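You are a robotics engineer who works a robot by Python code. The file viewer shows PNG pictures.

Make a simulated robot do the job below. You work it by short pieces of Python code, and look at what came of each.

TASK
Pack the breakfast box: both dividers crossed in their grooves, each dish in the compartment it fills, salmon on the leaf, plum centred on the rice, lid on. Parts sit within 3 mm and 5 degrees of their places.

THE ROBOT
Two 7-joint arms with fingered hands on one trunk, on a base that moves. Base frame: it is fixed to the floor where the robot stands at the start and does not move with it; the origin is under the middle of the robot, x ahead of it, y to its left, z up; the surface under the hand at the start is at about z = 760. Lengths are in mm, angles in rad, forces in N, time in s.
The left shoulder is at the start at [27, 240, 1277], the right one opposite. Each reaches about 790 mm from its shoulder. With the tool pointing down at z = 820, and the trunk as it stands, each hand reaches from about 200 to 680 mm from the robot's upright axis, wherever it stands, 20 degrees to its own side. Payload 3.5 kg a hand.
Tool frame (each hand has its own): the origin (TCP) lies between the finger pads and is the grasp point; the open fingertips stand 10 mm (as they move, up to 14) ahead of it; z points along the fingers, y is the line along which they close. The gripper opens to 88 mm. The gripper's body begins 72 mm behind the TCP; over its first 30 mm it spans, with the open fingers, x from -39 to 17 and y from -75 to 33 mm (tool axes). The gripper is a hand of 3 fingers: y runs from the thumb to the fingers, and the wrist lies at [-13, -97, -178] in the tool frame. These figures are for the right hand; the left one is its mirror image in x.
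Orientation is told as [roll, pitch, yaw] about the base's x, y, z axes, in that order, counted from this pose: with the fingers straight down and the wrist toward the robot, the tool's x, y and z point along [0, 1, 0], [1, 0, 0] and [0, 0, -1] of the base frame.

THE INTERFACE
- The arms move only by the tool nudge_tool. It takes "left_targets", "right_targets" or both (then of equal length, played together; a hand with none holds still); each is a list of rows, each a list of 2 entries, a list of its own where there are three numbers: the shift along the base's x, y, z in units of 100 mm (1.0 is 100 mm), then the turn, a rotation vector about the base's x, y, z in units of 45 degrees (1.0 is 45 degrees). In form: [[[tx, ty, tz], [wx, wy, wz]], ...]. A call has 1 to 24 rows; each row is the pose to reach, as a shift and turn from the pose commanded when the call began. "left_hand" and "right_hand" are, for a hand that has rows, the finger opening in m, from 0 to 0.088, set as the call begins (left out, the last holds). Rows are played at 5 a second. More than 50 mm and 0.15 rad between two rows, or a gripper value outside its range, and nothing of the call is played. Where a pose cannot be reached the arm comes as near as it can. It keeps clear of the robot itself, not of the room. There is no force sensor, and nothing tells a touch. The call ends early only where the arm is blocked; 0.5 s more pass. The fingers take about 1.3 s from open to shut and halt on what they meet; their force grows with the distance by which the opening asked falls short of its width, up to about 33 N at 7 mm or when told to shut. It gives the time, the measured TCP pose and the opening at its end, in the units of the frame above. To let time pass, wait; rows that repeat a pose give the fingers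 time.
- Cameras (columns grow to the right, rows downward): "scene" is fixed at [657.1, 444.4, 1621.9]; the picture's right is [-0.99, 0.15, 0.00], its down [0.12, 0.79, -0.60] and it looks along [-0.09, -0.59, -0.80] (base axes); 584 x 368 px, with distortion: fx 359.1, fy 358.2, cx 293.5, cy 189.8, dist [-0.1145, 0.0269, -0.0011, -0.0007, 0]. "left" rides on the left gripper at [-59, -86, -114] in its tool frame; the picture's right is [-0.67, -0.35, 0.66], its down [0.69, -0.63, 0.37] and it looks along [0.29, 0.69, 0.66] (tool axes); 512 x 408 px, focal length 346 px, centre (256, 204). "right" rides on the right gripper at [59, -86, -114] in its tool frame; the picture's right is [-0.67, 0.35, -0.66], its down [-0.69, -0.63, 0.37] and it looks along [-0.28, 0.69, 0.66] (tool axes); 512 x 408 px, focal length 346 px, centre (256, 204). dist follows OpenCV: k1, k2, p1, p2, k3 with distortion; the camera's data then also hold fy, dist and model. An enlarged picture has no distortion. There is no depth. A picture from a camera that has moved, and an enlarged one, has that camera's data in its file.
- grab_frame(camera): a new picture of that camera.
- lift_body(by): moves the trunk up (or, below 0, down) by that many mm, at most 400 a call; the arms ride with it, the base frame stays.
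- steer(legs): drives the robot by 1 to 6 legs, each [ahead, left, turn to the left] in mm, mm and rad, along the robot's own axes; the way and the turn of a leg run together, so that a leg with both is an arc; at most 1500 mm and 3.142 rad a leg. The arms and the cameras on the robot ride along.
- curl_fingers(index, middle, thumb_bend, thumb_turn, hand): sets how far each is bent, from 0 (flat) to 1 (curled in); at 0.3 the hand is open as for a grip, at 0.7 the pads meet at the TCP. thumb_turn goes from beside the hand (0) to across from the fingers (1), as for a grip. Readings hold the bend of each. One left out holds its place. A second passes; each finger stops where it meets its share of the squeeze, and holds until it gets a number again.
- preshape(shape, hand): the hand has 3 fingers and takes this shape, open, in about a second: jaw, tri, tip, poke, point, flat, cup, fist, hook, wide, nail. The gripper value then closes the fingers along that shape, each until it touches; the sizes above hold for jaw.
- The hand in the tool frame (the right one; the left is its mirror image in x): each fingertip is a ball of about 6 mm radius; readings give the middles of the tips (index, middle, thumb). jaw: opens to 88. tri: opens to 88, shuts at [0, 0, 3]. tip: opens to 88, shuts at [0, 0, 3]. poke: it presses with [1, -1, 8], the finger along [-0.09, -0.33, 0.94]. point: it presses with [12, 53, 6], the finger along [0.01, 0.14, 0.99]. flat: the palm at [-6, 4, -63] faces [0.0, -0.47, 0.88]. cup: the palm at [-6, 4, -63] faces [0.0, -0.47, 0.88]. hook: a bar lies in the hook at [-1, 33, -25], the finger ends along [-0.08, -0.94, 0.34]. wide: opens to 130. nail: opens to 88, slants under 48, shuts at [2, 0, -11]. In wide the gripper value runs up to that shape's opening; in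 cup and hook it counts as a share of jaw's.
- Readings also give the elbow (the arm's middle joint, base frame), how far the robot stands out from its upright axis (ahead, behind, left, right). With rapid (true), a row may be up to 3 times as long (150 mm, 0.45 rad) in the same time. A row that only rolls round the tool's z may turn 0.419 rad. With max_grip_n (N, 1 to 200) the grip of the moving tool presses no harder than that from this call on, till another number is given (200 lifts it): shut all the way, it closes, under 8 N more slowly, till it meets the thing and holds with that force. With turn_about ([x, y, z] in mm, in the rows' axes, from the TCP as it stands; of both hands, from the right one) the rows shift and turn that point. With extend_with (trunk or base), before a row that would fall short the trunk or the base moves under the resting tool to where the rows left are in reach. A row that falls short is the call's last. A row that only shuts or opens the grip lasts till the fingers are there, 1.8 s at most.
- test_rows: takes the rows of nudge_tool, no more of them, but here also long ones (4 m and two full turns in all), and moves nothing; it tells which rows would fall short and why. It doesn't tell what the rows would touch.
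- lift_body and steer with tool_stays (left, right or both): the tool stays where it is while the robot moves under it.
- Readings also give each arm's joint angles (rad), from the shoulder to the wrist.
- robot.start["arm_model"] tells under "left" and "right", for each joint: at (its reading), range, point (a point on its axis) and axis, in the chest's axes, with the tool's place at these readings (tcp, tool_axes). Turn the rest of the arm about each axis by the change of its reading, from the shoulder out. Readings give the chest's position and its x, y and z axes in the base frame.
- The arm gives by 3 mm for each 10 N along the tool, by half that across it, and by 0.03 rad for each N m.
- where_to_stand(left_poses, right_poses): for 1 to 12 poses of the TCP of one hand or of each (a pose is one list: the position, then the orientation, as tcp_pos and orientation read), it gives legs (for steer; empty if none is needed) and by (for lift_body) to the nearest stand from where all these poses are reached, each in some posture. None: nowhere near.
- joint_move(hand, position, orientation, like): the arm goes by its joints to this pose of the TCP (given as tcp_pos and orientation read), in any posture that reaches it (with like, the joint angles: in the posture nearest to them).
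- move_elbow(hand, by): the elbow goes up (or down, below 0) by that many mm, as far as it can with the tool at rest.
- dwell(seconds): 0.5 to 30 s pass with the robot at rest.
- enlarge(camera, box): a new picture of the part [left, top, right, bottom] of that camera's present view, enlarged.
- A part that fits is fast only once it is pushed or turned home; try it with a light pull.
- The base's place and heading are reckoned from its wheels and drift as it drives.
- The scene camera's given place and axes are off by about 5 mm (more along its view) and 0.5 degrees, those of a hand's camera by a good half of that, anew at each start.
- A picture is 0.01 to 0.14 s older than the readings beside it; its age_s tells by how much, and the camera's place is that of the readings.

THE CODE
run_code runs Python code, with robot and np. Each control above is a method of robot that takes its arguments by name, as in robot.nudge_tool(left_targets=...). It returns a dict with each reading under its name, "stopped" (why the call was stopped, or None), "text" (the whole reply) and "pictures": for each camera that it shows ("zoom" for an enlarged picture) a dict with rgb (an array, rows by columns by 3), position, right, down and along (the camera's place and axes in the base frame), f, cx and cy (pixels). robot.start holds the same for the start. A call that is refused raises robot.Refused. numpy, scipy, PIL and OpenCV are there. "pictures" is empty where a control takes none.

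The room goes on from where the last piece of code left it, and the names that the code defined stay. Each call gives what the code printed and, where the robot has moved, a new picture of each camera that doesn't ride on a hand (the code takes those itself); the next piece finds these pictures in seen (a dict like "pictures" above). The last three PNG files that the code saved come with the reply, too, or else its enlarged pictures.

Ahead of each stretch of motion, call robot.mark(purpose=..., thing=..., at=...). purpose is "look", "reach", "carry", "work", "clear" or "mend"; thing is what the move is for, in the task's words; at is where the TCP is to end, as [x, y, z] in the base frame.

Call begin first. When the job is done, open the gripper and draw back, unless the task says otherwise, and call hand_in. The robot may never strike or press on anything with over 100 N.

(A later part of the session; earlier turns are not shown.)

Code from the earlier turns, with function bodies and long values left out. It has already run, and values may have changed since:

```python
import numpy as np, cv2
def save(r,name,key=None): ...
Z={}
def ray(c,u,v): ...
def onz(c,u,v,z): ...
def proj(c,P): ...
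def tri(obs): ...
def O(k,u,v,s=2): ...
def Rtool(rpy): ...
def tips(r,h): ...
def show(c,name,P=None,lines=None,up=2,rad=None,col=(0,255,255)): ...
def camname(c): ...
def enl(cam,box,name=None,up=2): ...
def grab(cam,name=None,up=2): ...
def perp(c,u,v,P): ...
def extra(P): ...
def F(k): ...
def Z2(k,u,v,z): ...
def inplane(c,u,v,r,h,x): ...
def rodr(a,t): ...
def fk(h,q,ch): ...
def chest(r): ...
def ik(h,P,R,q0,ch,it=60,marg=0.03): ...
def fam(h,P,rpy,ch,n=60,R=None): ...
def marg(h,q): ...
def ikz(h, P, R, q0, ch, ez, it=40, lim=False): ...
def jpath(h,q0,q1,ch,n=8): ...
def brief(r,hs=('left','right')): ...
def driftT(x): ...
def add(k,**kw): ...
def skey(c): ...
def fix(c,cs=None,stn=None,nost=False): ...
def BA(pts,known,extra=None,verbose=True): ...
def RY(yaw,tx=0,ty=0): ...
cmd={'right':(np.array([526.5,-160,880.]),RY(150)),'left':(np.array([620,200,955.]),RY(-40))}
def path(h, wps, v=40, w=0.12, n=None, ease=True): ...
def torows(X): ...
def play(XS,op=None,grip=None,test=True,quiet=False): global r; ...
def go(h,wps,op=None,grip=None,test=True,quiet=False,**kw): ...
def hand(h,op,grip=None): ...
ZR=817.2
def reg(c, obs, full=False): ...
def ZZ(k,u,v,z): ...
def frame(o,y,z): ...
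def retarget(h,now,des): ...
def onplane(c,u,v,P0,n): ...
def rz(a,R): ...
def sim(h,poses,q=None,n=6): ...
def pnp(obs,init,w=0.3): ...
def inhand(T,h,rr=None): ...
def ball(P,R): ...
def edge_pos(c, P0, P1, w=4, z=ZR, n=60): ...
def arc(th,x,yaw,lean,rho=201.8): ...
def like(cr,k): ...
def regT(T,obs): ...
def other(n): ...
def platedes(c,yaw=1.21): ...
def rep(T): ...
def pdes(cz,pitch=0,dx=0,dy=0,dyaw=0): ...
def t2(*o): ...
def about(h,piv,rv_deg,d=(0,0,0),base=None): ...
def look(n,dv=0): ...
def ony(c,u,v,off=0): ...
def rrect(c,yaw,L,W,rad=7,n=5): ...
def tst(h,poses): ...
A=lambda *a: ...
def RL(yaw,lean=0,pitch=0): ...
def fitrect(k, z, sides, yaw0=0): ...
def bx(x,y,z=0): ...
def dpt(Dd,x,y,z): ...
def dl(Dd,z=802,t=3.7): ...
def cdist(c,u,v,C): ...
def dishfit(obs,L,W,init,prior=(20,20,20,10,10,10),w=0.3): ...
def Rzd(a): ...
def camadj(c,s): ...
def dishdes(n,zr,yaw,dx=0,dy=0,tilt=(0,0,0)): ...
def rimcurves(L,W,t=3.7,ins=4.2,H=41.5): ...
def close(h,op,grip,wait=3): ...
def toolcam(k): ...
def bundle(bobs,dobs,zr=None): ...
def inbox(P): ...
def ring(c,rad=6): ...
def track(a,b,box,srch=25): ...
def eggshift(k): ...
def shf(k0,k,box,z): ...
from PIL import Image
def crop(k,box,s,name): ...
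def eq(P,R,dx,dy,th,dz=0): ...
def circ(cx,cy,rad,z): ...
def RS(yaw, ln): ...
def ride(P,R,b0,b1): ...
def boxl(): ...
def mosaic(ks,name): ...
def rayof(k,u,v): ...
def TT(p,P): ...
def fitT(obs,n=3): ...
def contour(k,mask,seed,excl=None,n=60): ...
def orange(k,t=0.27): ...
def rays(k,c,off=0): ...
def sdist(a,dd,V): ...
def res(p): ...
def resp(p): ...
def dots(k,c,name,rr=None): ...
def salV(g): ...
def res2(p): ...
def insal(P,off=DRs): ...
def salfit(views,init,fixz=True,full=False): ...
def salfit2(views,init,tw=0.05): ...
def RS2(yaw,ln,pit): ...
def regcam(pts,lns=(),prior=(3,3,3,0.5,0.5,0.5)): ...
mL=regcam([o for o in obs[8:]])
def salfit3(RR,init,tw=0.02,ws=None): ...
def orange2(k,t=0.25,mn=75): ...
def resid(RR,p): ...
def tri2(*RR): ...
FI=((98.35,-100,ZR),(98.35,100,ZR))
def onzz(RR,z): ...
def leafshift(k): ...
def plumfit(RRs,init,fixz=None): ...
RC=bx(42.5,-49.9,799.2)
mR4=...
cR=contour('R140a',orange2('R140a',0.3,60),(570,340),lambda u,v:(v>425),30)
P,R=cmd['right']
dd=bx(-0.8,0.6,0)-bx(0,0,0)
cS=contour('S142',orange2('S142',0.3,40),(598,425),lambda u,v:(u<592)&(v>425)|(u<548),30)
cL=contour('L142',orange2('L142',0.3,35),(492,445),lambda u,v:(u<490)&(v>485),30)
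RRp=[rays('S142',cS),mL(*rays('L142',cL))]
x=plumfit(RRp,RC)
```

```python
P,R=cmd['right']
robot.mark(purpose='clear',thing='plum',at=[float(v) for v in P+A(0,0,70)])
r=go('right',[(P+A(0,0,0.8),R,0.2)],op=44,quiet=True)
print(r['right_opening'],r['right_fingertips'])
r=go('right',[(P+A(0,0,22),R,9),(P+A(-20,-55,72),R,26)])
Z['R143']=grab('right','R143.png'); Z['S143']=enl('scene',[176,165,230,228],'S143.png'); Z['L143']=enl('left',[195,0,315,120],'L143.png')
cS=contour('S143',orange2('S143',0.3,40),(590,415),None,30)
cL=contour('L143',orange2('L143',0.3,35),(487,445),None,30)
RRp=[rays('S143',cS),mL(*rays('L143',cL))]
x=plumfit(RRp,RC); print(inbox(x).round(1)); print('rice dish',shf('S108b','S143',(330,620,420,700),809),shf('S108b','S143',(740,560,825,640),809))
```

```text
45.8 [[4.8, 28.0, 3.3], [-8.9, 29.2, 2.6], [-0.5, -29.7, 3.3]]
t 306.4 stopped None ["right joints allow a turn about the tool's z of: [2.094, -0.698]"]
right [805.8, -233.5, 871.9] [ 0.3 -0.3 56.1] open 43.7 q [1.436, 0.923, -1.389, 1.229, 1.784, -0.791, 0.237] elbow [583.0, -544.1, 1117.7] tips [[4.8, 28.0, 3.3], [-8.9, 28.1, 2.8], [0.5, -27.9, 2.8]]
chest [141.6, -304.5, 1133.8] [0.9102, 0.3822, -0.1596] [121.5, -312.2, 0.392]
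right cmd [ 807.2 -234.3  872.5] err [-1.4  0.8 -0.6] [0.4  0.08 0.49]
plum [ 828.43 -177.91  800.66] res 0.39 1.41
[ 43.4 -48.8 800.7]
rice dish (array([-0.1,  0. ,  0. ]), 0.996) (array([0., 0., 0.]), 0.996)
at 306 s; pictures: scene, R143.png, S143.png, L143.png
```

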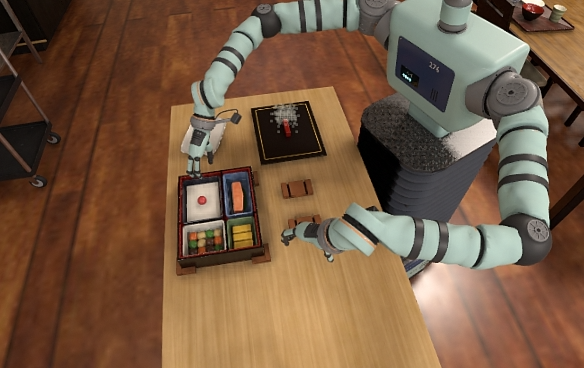

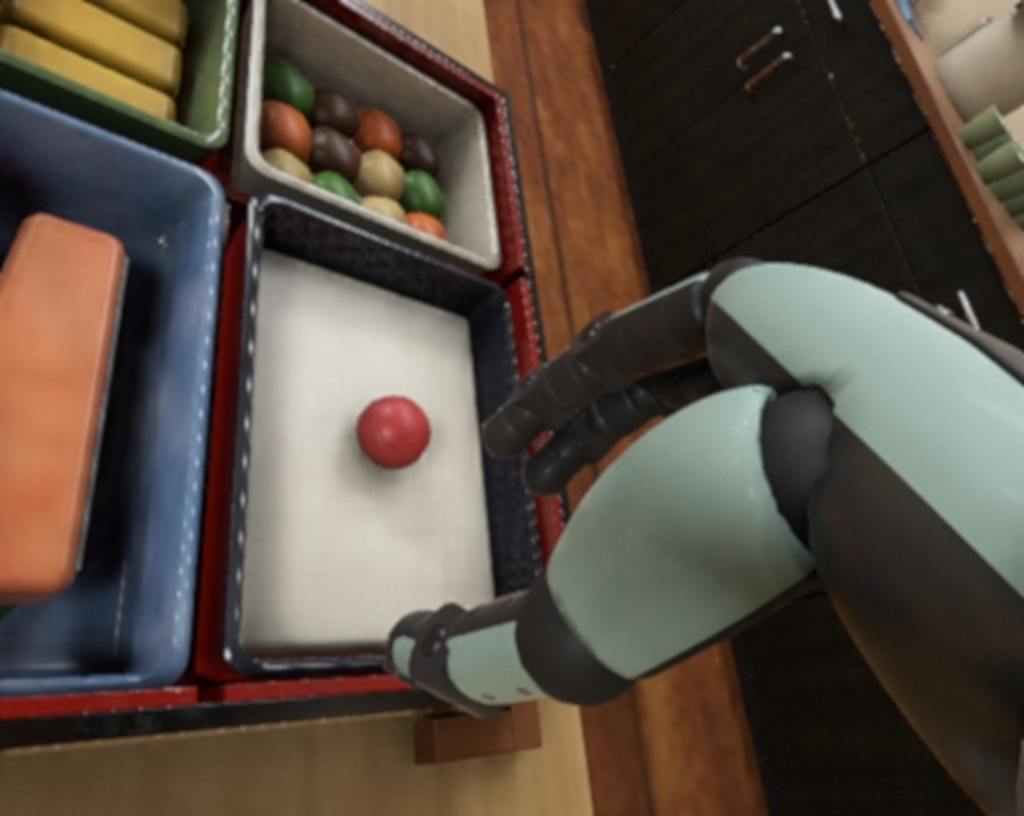

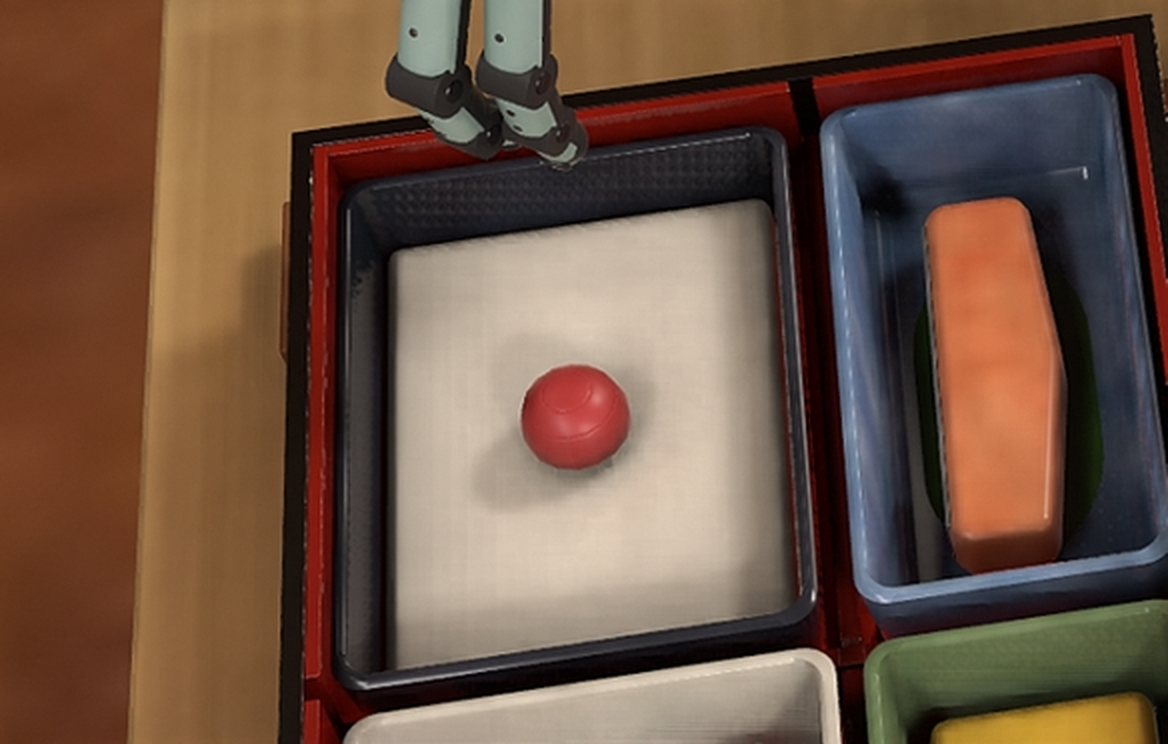

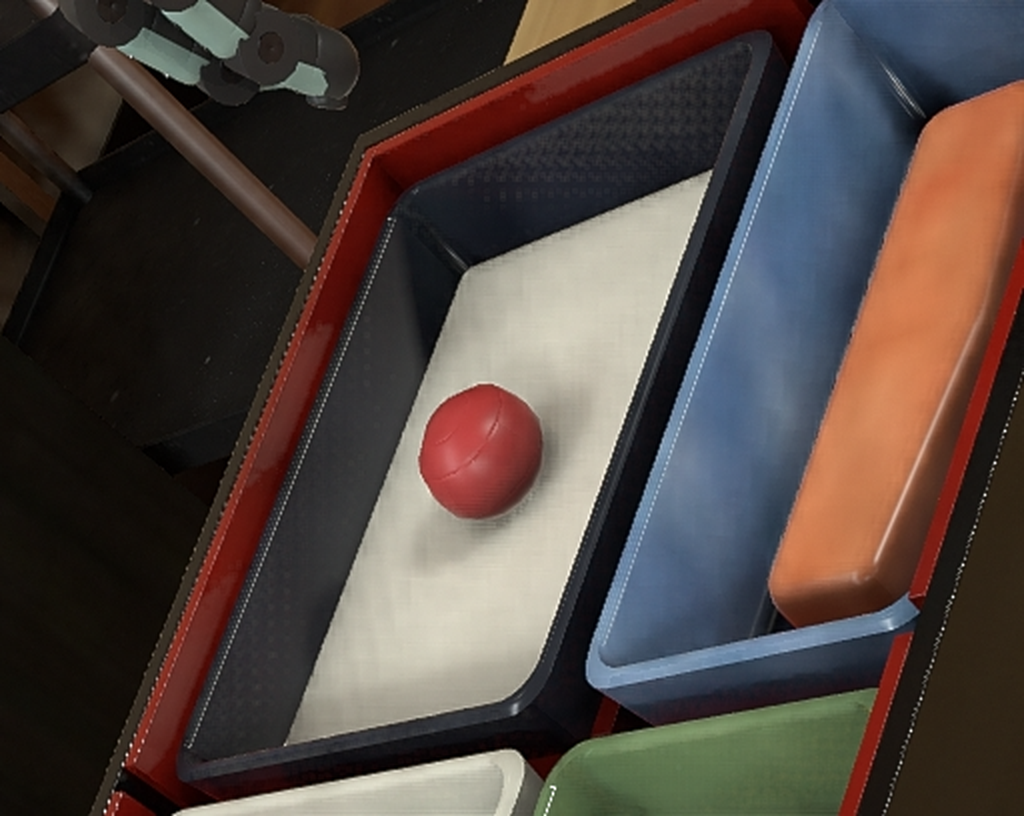

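```python
Z['R143a']=enl('right',[100,85,290,355],'R143a.png'); Z['R143b']=enl('right',[195,25,295,155],'R143b.png'); Z['R143c']=enl('right',[70,290,210,385],'R143c.png'); Z['R143p']=enl('right',[165,185,230,245],'R143p.png')
for k in ['R143a','R143b','R143c']: Image.open(k+'.png').save(k+'.png')
```

```text
at 306 s; pictures: R143a.png, R143b.png, R143c.png
```

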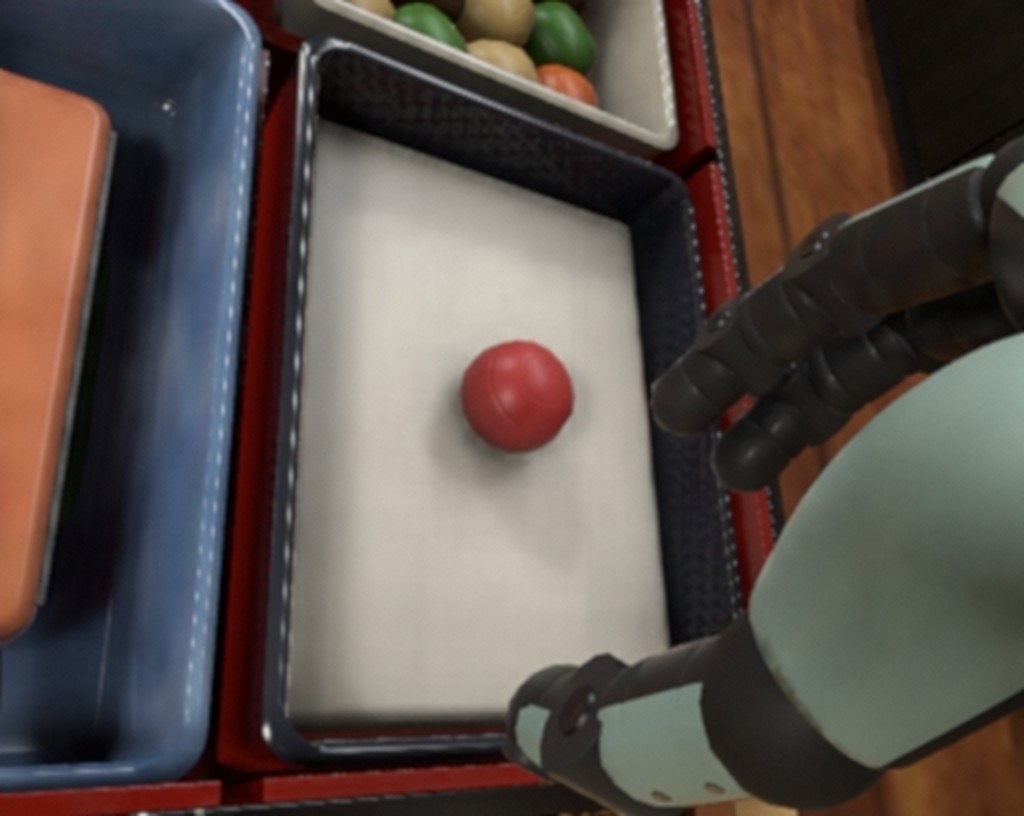

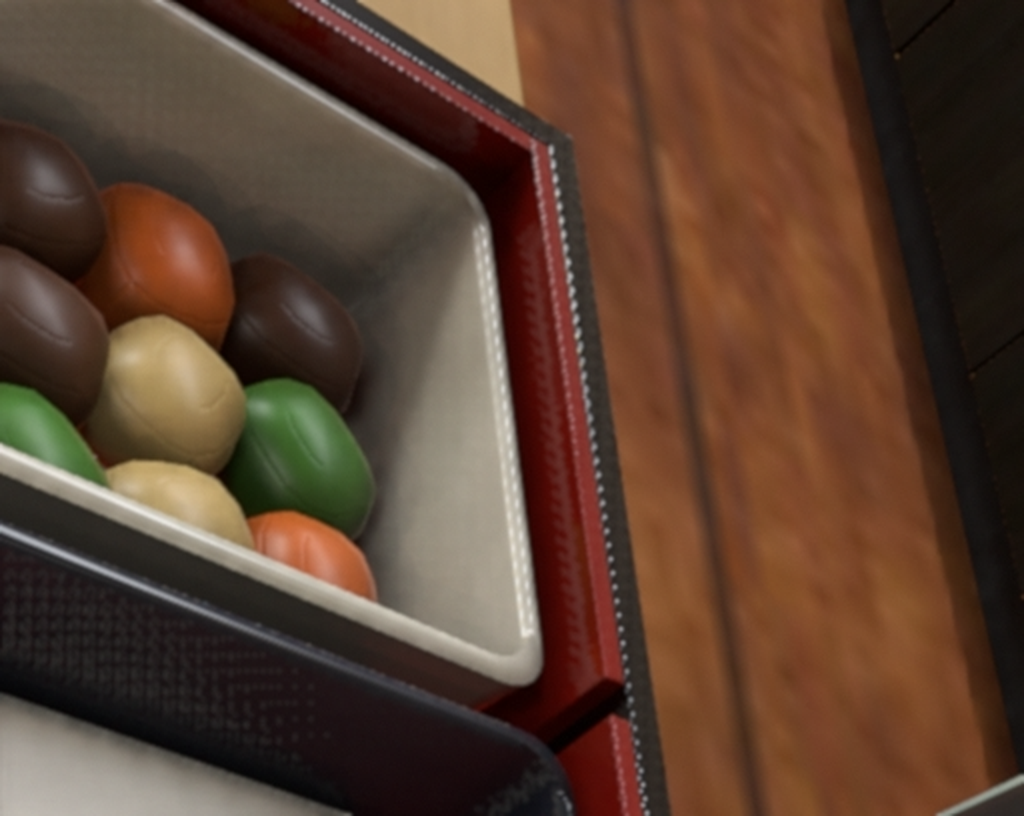

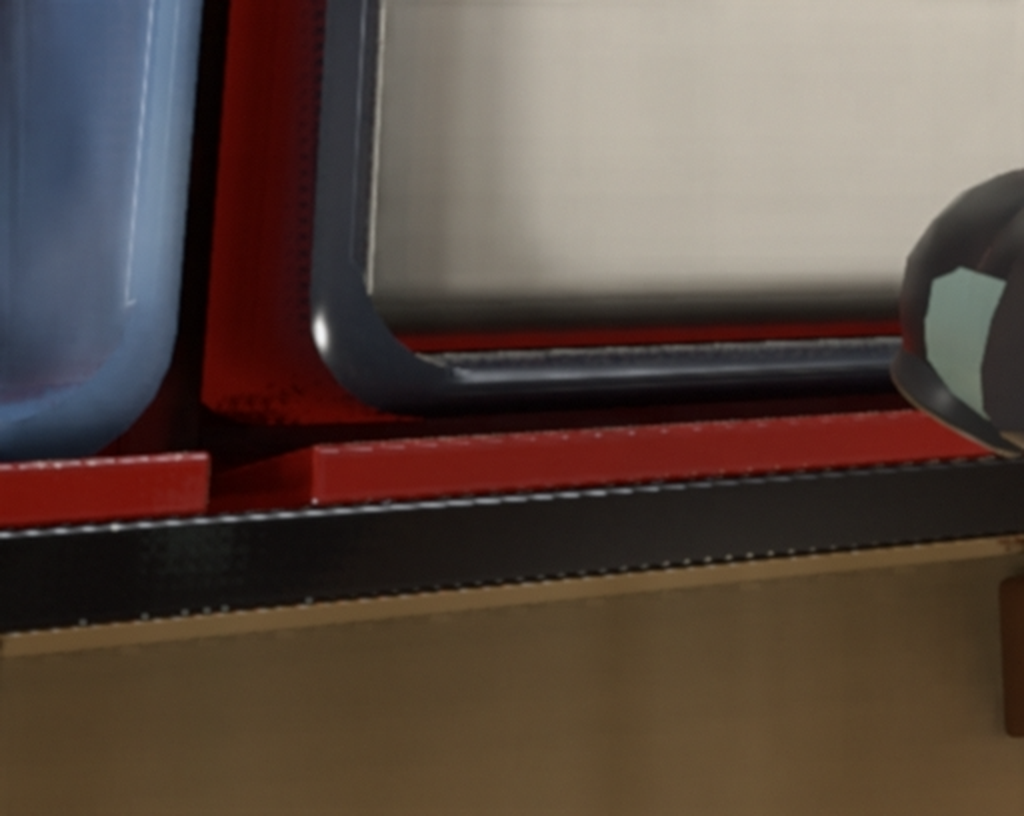

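```python
RI=((-50,-128.35,ZR),(90,-128.35,ZR)); RO=((-50,-136.6,ZR),(90,-136.6,ZR))
mR5=regcam([('R143b',534,150,(98.35,128.35,ZR)),('R143b',572,136,(106.8,136.6,ZR)),('R143b',608,696,(98.35,28.3,ZR)),('R143c',262,449,(-18.1,-128.35,ZR))],
   [('R143c',5,463,*RI),('R143c',900,410,*RI),('R143c',5,635,*RO),('R143c',1000,534,*RO),('R143',556,500,*FI)],prior=(3,3,3,0.3,0.3,0.3))
f=lambda k,pts,z: onzz(mR5(*rays(k,pts)),z)
print('-y outer',f('R143c',[(470,413),(860,390)],809)[:,1],'-y inner',f('R143c',[(470,351),(860,338)],809)[:,1],'-x outer',f('R143c',[(327,20),(314,270)],809)[:,0],'-x inner',f('R143c',[(383,20),(371,270)],809)[:,0])
print('+y outer',f('R143b',[(20,527),(480,710)],809)[:,1],'+x outer',f('R143a',[(702,270),(737,560)],809)[:,0],'rice +x',f('R143a',[(633,250),(666,600)],790)[:,0],'rice +y',f('R143a',[(340,124),(610,217)],790)[:,1])
m=orange2('R143p',0.3,50); ys,xs=np.nonzero(m); seed=(int(2*np.median(xs)),int(2*np.median(ys)))
cR=contour('R143p',m,seed,n=40)
RRp=[mR5(*rays('R143p',cR)),rays('S143',cS),mL(*rays('L143',cL))]
for ii in [(0,1,2),(0,1),(0,2),(0,)]:
    x=plumfit([RRp[i] for i in ii],RC); print(ii,inbox(x).round(1))
```

```text
regcam [ 0.93 -1.98  0.45  0.15  0.01 -0.06] max res 0.67
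-y outer [-125.9 -125.8] -y inner [-122.  -122.1] -x outer [-12.8 -12.8] -x inner [-9. -9.]
+y outer [23.5 23.9] +x outer [96.9 96. ] rice +x [89.7 89.1] rice +y [16.1 16.5]
plum [ 828.43 -178.29  800.05] res 0.35 1.14
(0, 1, 2) [ 43.3 -49.2 800. ]
plum [ 828.25 -178.5   800.23] res 0.2 0.75
(0, 1) [ 43.2 -49.4 800.2]
plum [ 828.74 -177.95  799.5 ] res 0.3 1.16
(0, 2) [ 43.7 -48.8 799.5]
plum [ 829.46 -177.26  797.99] res 0.13 0.41
(0,) [ 44.4 -48.2 798. ]
at 306 s; pictures: none, as the robot has not moved
```

```python
Rn=RS2(56,0,-6); th=A(0.1,-60.1,-3.8)
Pn=bx(2.8,-110.2,804.0)-Rn@th+A(1.2,0,0)
print([inbox(Pn+Rn@A(*t)).round(1) for t in [(6.6,59.3,-3.5),(-9.3,60,-2.8)]])
sim('right',[(Pn,Rn)])
robot.mark(purpose='mend',thing='rice dish',at=[float(v) for v in Pn])
r=go('right',[(Pn+A(0,0,34),Rn,9),(Pn,Rn,10)],op=108)
print([inbox(t).round(1) for t in tips(r,'right')])
Z['S144']=enl('scene',[176,165,230,228],'S144.png'); Z['L144']=enl('left',[195,0,315,120],'L144.png')
def riceshift(k): return shf('S143',k,(330,620,420,700),809),shf('S143',k,(740,560,825,640),809),shf('S143',k,(735,115,795,190),809)
print(riceshift('S144'))
```

```text
[array([ 67.3,  -9.5, 816.2]), array([ 80.7, -18.1, 815.6])]
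right [ 824. -190.  807.] q [ 1.33  0.69 -1.34  0.93  1.75 -0.6   0.01] e 0.0 elbow [ 579. -488. 1062.] minz 1062 marg 0.89
t 308.8 stopped None ["right joints allow a turn about the tool's z of: [0.0, -0.349]"]
right [821.9, -190.5, 806.7] [ 0.3 -6.1 56.3] open 107.5 q [1.319, 0.698, -1.318, 0.948, 1.733, -0.607, 0.023] elbow [576.3, -492.5, 1064.4] tips [[5.1, 59.0, -4.1], [-9.8, 59.0, -1.4], [-0.1, -59.6, -4.2]]
chest [141.5, -304.6, 1133.8] [0.9102, 0.3822, -0.1595] [121.5, -312.2, 0.392]
right cmd [ 824.2 -190.4  806.5] err [-2.3 -0.1  0.2] [0.22 0.2  0.29]
[array([ 65.8, -10.6, 817. ]), array([ 78.2, -18.9, 814.3]), array([   2.4, -110.2,  804.6])]
((array([-0.2,  0. ,  0. ]), 0.977), (array([0., 0., 0.]), 0.998), (array([-0.2, 10.4,  0. ]), 0.484))
at 309 s; pictures: scene, S144.png, L144.png
```

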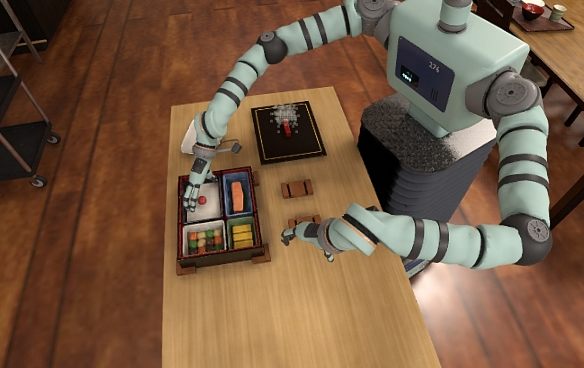

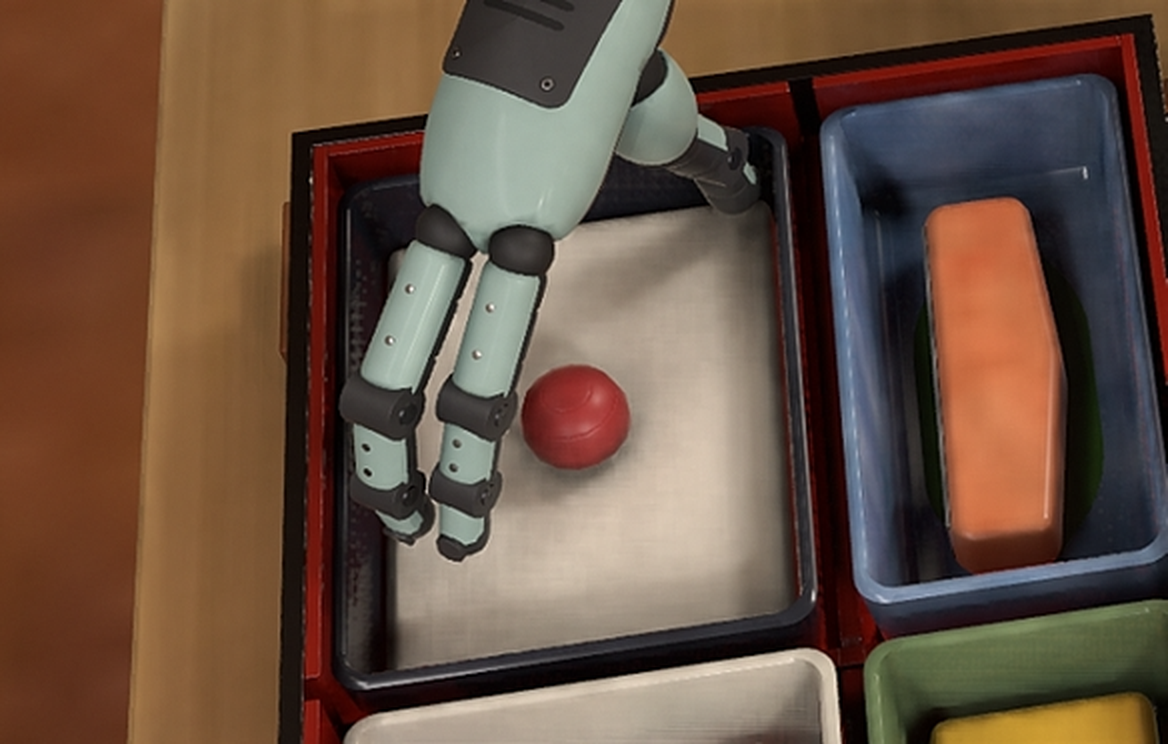

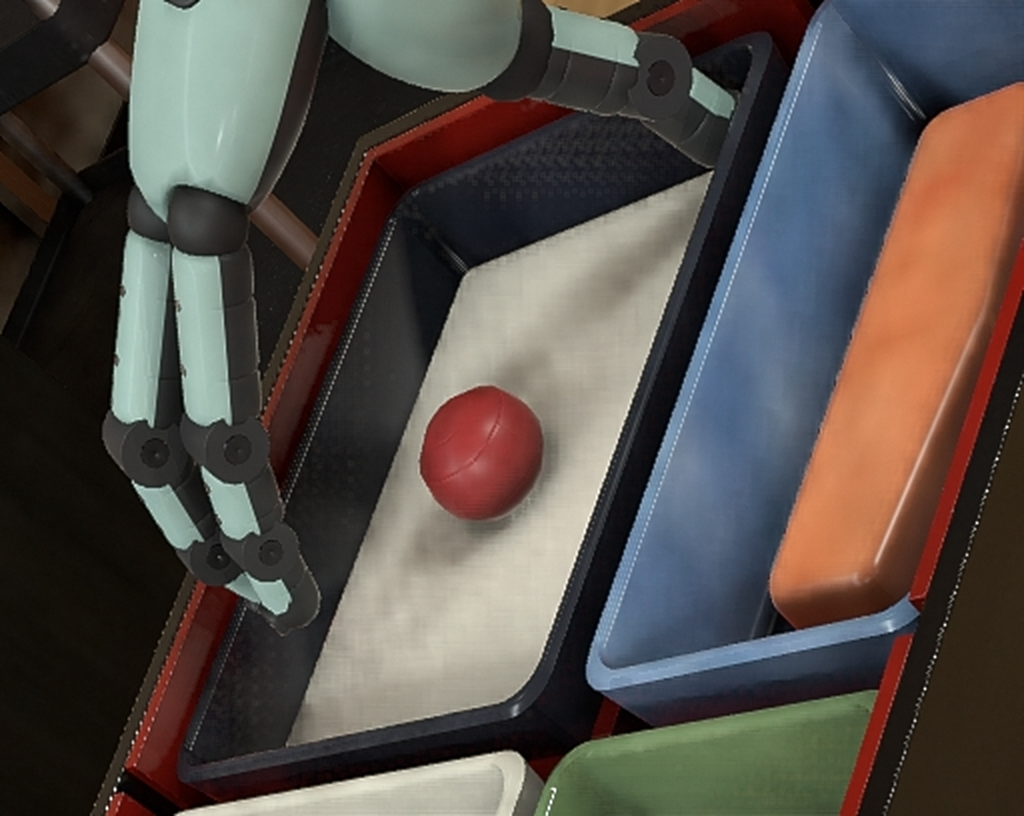

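```python
print(inbox(ZZ('S144',734,190,803)).round(1))
P,R=cmd['right']
Pc=P+bx(-4.2,-5.8,0)-bx(0,0,0)
robot.mark(purpose='work',thing='rice dish',at=[float(v) for v in Pc])
r=go('right',[(Pc,R,1.8)])
print([inbox(t).round(1) for t in tips(r,'right')])
Z['S145']=enl('scene',[176,165,230,228],'S145.png'); Z['L145']=enl('left',[195,0,315,120],'L145.png')
print(riceshift('S145')[:2], 'plum',shf('S143','S145',(530,360,635,475),800))
```

```text
[   2.1 -110.5  803. ]
t 310.1 stopped None ["right joints allow a turn about the tool's z of: [0.0, -0.524]"]
right [818.7, -196.3, 808.0] [ 0.3 -6.1 56.1] open 108.3 q [1.314, 0.73, -1.328, 0.997, 1.709, -0.597, 0.056] elbow [575.4, -502.8, 1065.6] tips [[5.1, 59.0, -4.1], [-9.8, 59.0, -1.4], [0.4, -59.2, -2.6]]
chest [141.5, -304.4, 1133.9] [0.9102, 0.3823, -0.1595] [121.5, -312.2, 0.392]
right cmd [ 820.1 -196.3  806.5] err [-1.4 -0.   1.5] [0.22 0.2  0.18]
[array([ 62.6, -16.4, 818.3]), array([ 74.9, -24.7, 815.6]), array([  -1.1, -115.1,  804.3])]
((array([-0.1, -0.2,  0. ]), 0.966), (array([-0.1, -0.1,  0. ]), 0.986)) plum (array([-0.2, -0.2,  0. ]), 0.892)
at 310 s; pictures: scene, S145.png, L145.png
```

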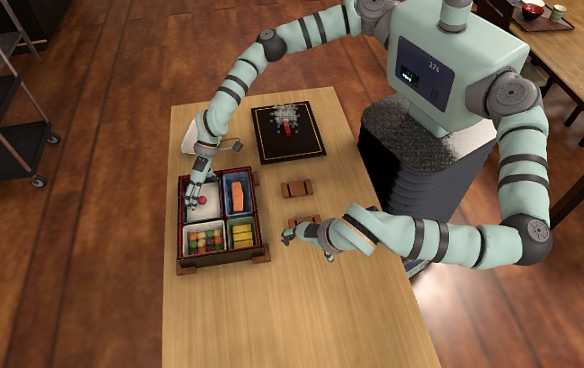

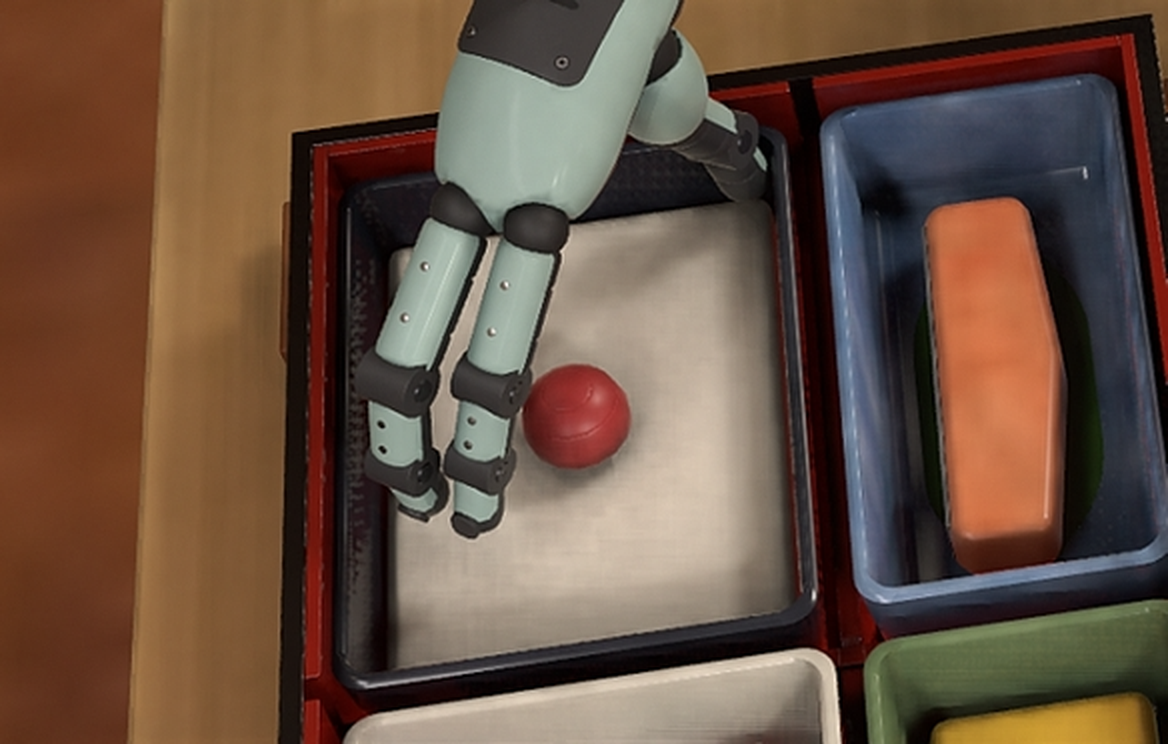

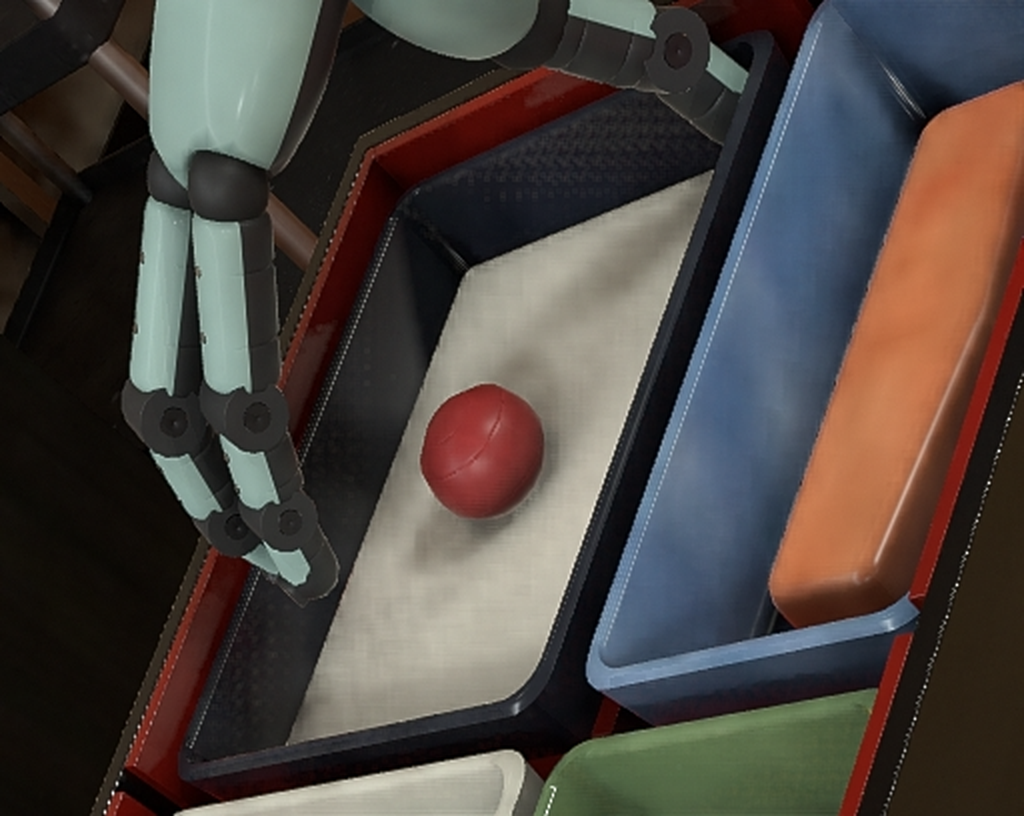

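```python
P,R=cmd['right']
Pc=P+bx(-0.9,-1.4,0)-bx(0,0,0)
r=go('right',[(Pc,R,0.9)])
Z['S146']=enl('scene',[176,165,230,228],'S146.png')
print(riceshift('S146')[:2], 'plum',shf('S143','S146',(550,360,635,475),800))
```

```text
t 311.0 stopped None ["right joints allow a turn about the tool's z of: [0.0, -0.524]"]
right [818.0, -196.8, 807.5] [ 0.3 -6.1 56.1] open 108.6 q [1.314, 0.737, -1.33, 1.009, 1.702, -0.595, 0.066] elbow [580.7, -502.4, 1065.5] tips [[5.1, 59.0, -4.1], [-9.8, 59.0, -1.4], [0.4, -59.2, -2.6]]
chest [141.5, -304.1, 1133.9] [0.9102, 0.3823, -0.1596] [121.5, -312.2, 0.392]
right cmd [ 819.3 -197.7  806.5] err [-1.3  0.9  1. ] [0.22 0.2  0.18]
((array([-1.4, -1.9,  0. ]), 0.964), (array([-1.3, -2.1,  0. ]), 0.967)) plum (array([-1. , -1.9,  0. ]), 0.919)
at 311 s; pictures: scene, S146.png
```

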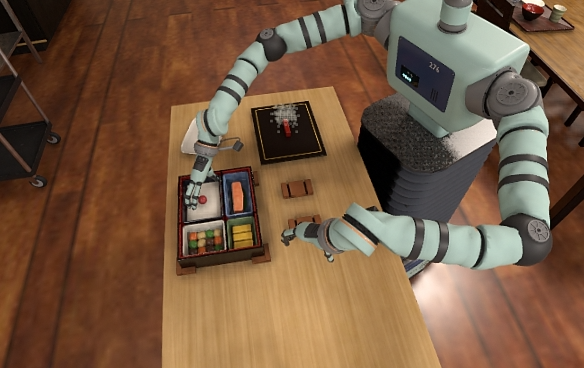

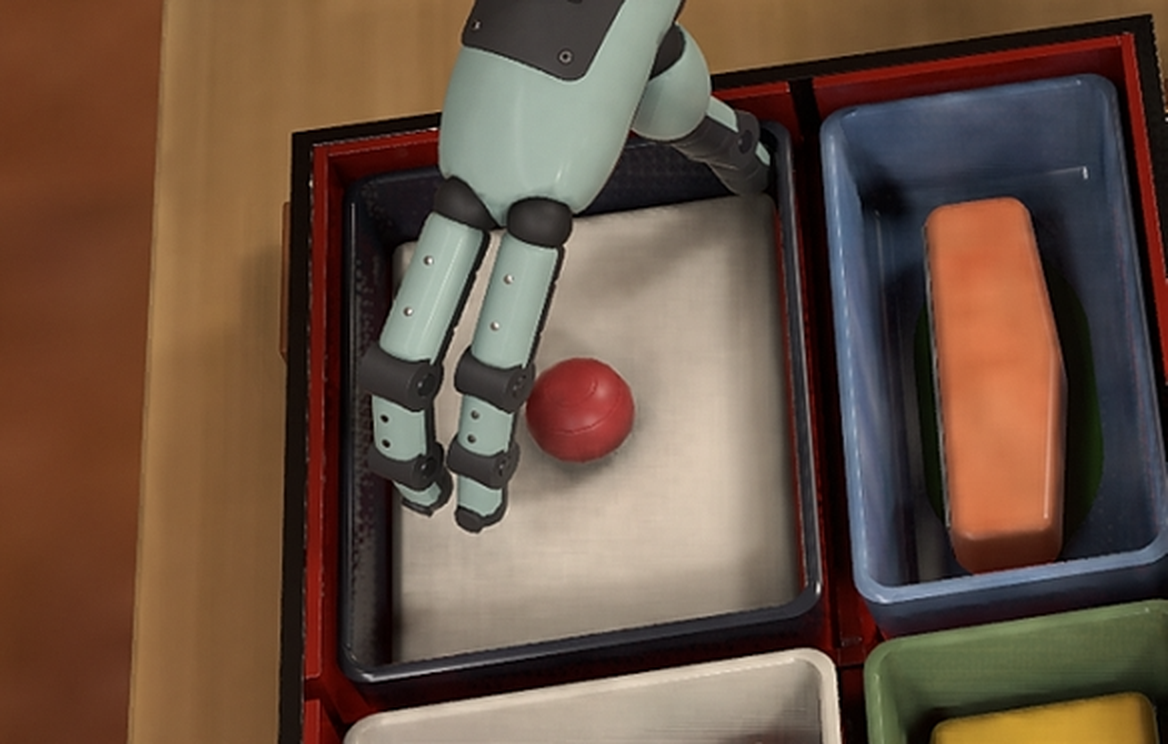

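```python
P,R=cmd['right']
robot.mark(purpose='clear',thing='rice dish',at=[770,-275,880])
r=go('right',[(P+A(3,4,5),R,5),(P+A(3,4,42),R,20),(A(770,-275,880),RY(45),35)])
b0=tuple(r['robot x, y, heading'])
Z['S147']=enl('scene',[170,160,275,275],'S147.png'); Z['S147r']=enl('scene',[176,165,230,228],'S147r.png')
print(riceshift('S147r')[:2], 'plum',shf('S143','S147r',(520,360,635,475),800))
robot.mark(purpose='reach',thing='lid',at=[549,-455,785])
r=robot.steer(legs=[[60,247,-0.392]])
brief(r)
b1=tuple(r['robot x, y, heading'])
for h in ['left','right']: cmd[h]=ride(*cmd[h],b0,b1)
print(cmd['right'][0],cmd['left'][0])
Z['S148']=enl('scene',[243,92,335,172],'S148.png'); Z['R148']=grab('right','R148.png')
```

```text
t 312.9 stopped None ["right joints allow a turn about the tool's z of: [2.269, -1.571]"]
right [769.8, -272.2, 880.2] [ 0.3 -0.5 45.5] open 108.6 q [1.452, 1.115, -1.47, 1.576, 1.452, -0.785, 0.784] elbow [574.3, -594.2, 1144.5] tips [[5.1, 59.0, -4.1], [-10.0, 59.7, -3.2], [-0.2, -60.2, -5.4]]
chest [139.8, -306.2, 1136.1] [0.9104, 0.3827, -0.1572] [121.5, -312.2, 0.392]
right cmd [ 770. -275.  880.] err [-0.2  2.8  0.2] [ 0.57 -0.08  0.49]
((array([-1.3, -1.9,  0. ]), 0.984), (array([-1.3, -2.1,  0. ]), 0.97)) plum (array([-1.2, -1.8,  0. ]), 0.98)
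t 315.1 stopped None []
left [701.5, 127.4, 924.0] [ -0.3  -0.1 -60. ] open 87.9 q [1.166, 1.065, -0.888, 1.576, 1.974, -1.215, -0.065] elbow [427.5, 380.2, 1090.0] tips [[-4.8, 48.3, 2.4], [8.6, 49.9, 4.4], [0.0, -50.4, 1.2]]
right [743.3, -274.2, 880.6] [ 0.5 -0.1 22.7] open 108.6 q [1.452, 1.115, -1.47, 1.578, 1.459, -0.789, 0.778] elbow [441.6, -497.2, 1144.3] tips [[5.1, 59.0, -4.1], [-10.0, 59.7, -3.2], [-0.2, -60.2, -5.4]]
chest [152.7, -59.3, 1135.5] [0.9874, -0.0023, -0.1585] [133.7, -61.4, -0.006]
[ 745.92974172 -278.45030144  880.        ] [705.36234598 124.9592768  925.        ]
at 315 s; pictures: scene, S147r.png, S148.png, R148.png
```

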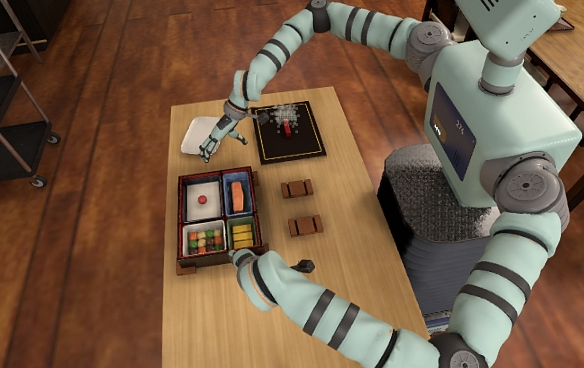

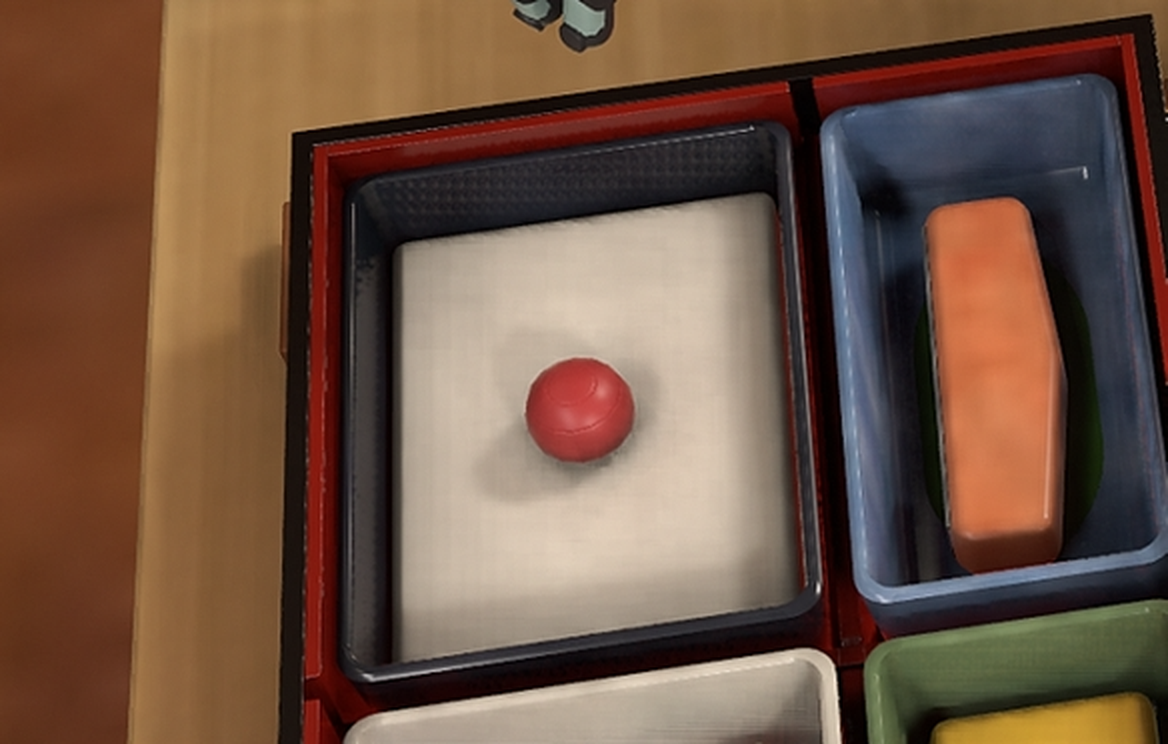

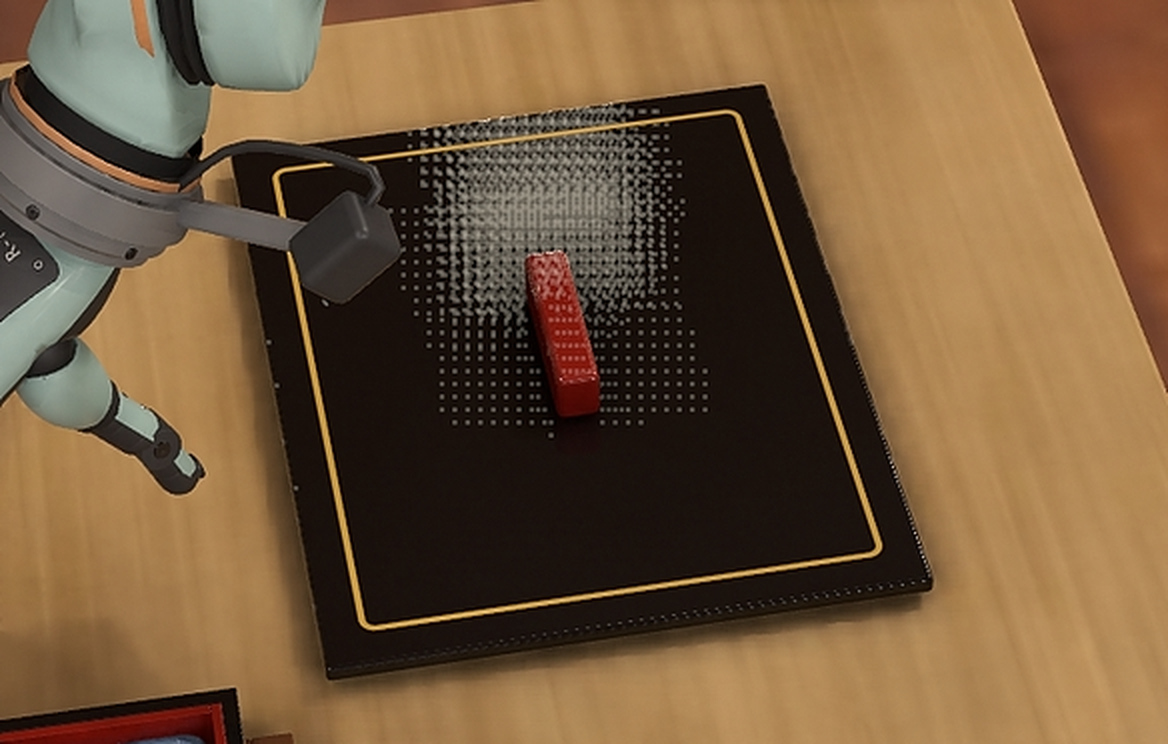

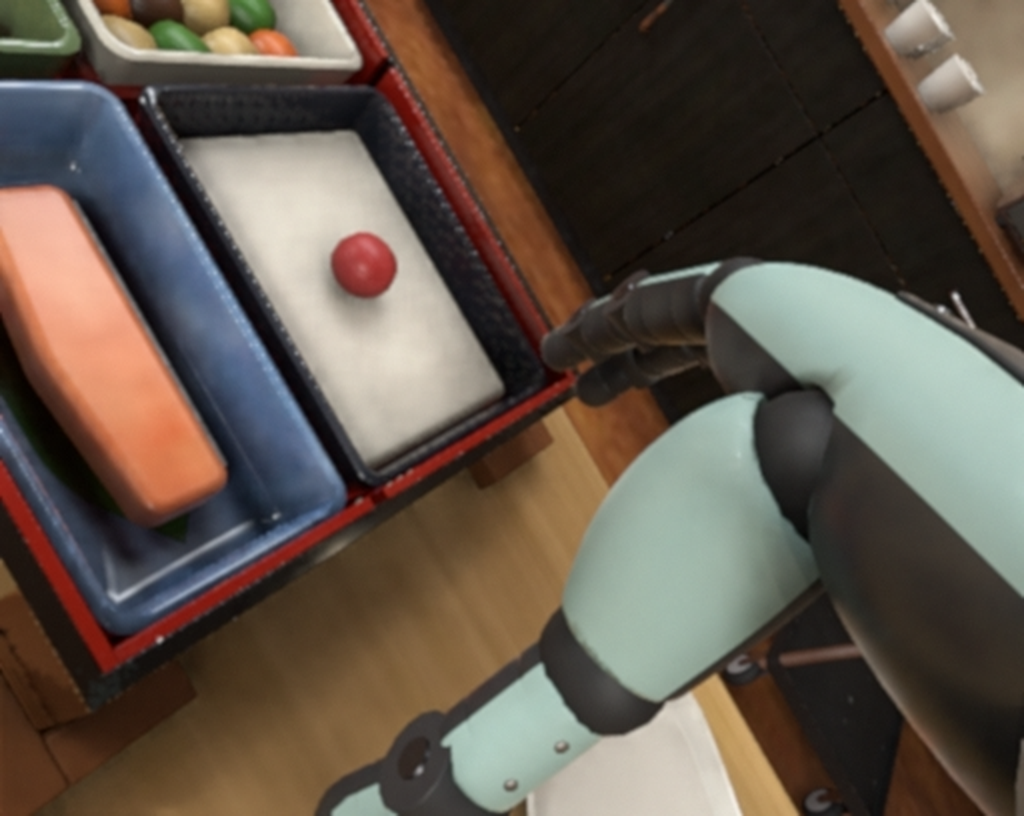

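```python
for h in ['left','right']: cmd[h]=(cmd[h][0]+A(-3,2.3,0),cmd[h][1])
mR6=regcam([('R148',109,673,(-101.6,-131.6,ZR)),('R148',112,650,(-98.35,-128.35,ZR)),('R148',379,493,(-18.1,-128.35,ZR)),('R148',387,63,(98.35,28.3,ZR)),('R148',90,712,(-106.8,-136.6,ZR)),('R148',186,544,(-58.3,-113,777))],prior=(5,5,2,0.15,0.15,0.5))
for z in [769,772,775,778]:
    C=np.array([ZZ('S148',u,v,z) for u,v in [(229,150),(766,85),(931,579),(326,668)]])
    G=np.array([ZZ('S148',u,v,z) for u,v in [(274,173),(738,111),(882,553),(364,630)]])
    print(z,'c',C.mean(0).round(1),G.mean(0).round(1),'sides',np.linalg.norm(C-np.roll(C,1,0),axis=1).round(1),np.linalg.norm(G-np.roll(G,1,0),axis=1).round(1))
for z in [785,790,795,800]:
    H=np.array([ZZ('S148',u,v,z) for u,v in [(526,255),(565,250),(599,378),(558,383)]]); print(z,H.mean(0).round(1),np.linalg.norm(H-np.roll(H,1,0),axis=1).round(1))
Z['S148e']=enl('scene',[255,150,295,170],'S148e.png'); Z['S148f']=enl('scene',[305,143,335,163],'S148f.png')
```

```text
regcam [-1.04 -4.62 -0.1   0.08 -0.06  0.09] max res 0.64
769 c [ 548.9 -455.8  769. ] [ 548.2 -455.8  769. ] sides [273.8 214.3 271.1 212.9] [242.2 184.5 242.4 183.8]
772 c [ 549.3 -452.7  772. ] [ 548.6 -452.7  772. ] sides [272.8 213.6 270.1 212.1] [241.3 183.9 241.6 183.1]
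775 c [ 549.7 -449.5  775. ] [ 549.  -449.5  775. ] sides [271.9 212.8 269.2 211.4] [240.5 183.2 240.7 182.5]
778 c [ 550.1 -446.4  778. ] [ 549.4 -446.4  778. ] sides [270.9 212.1 268.2 210.6] [239.6 182.5 239.9 181.8]
785 [ 548.  -458.8  785. ] [69.1 14.7 69.4 15. ]
790 [ 548.6 -453.4  790. ] [68.7 14.7 68.9 14.9]
795 [ 549.3 -448.1  795. ] [68.3 14.6 68.5 14.8]
800 [ 550.  -442.7  800. ] [67.9 14.5 68.1 14.7]
at 315 s; pictures: S148e.png, S148f.png
```

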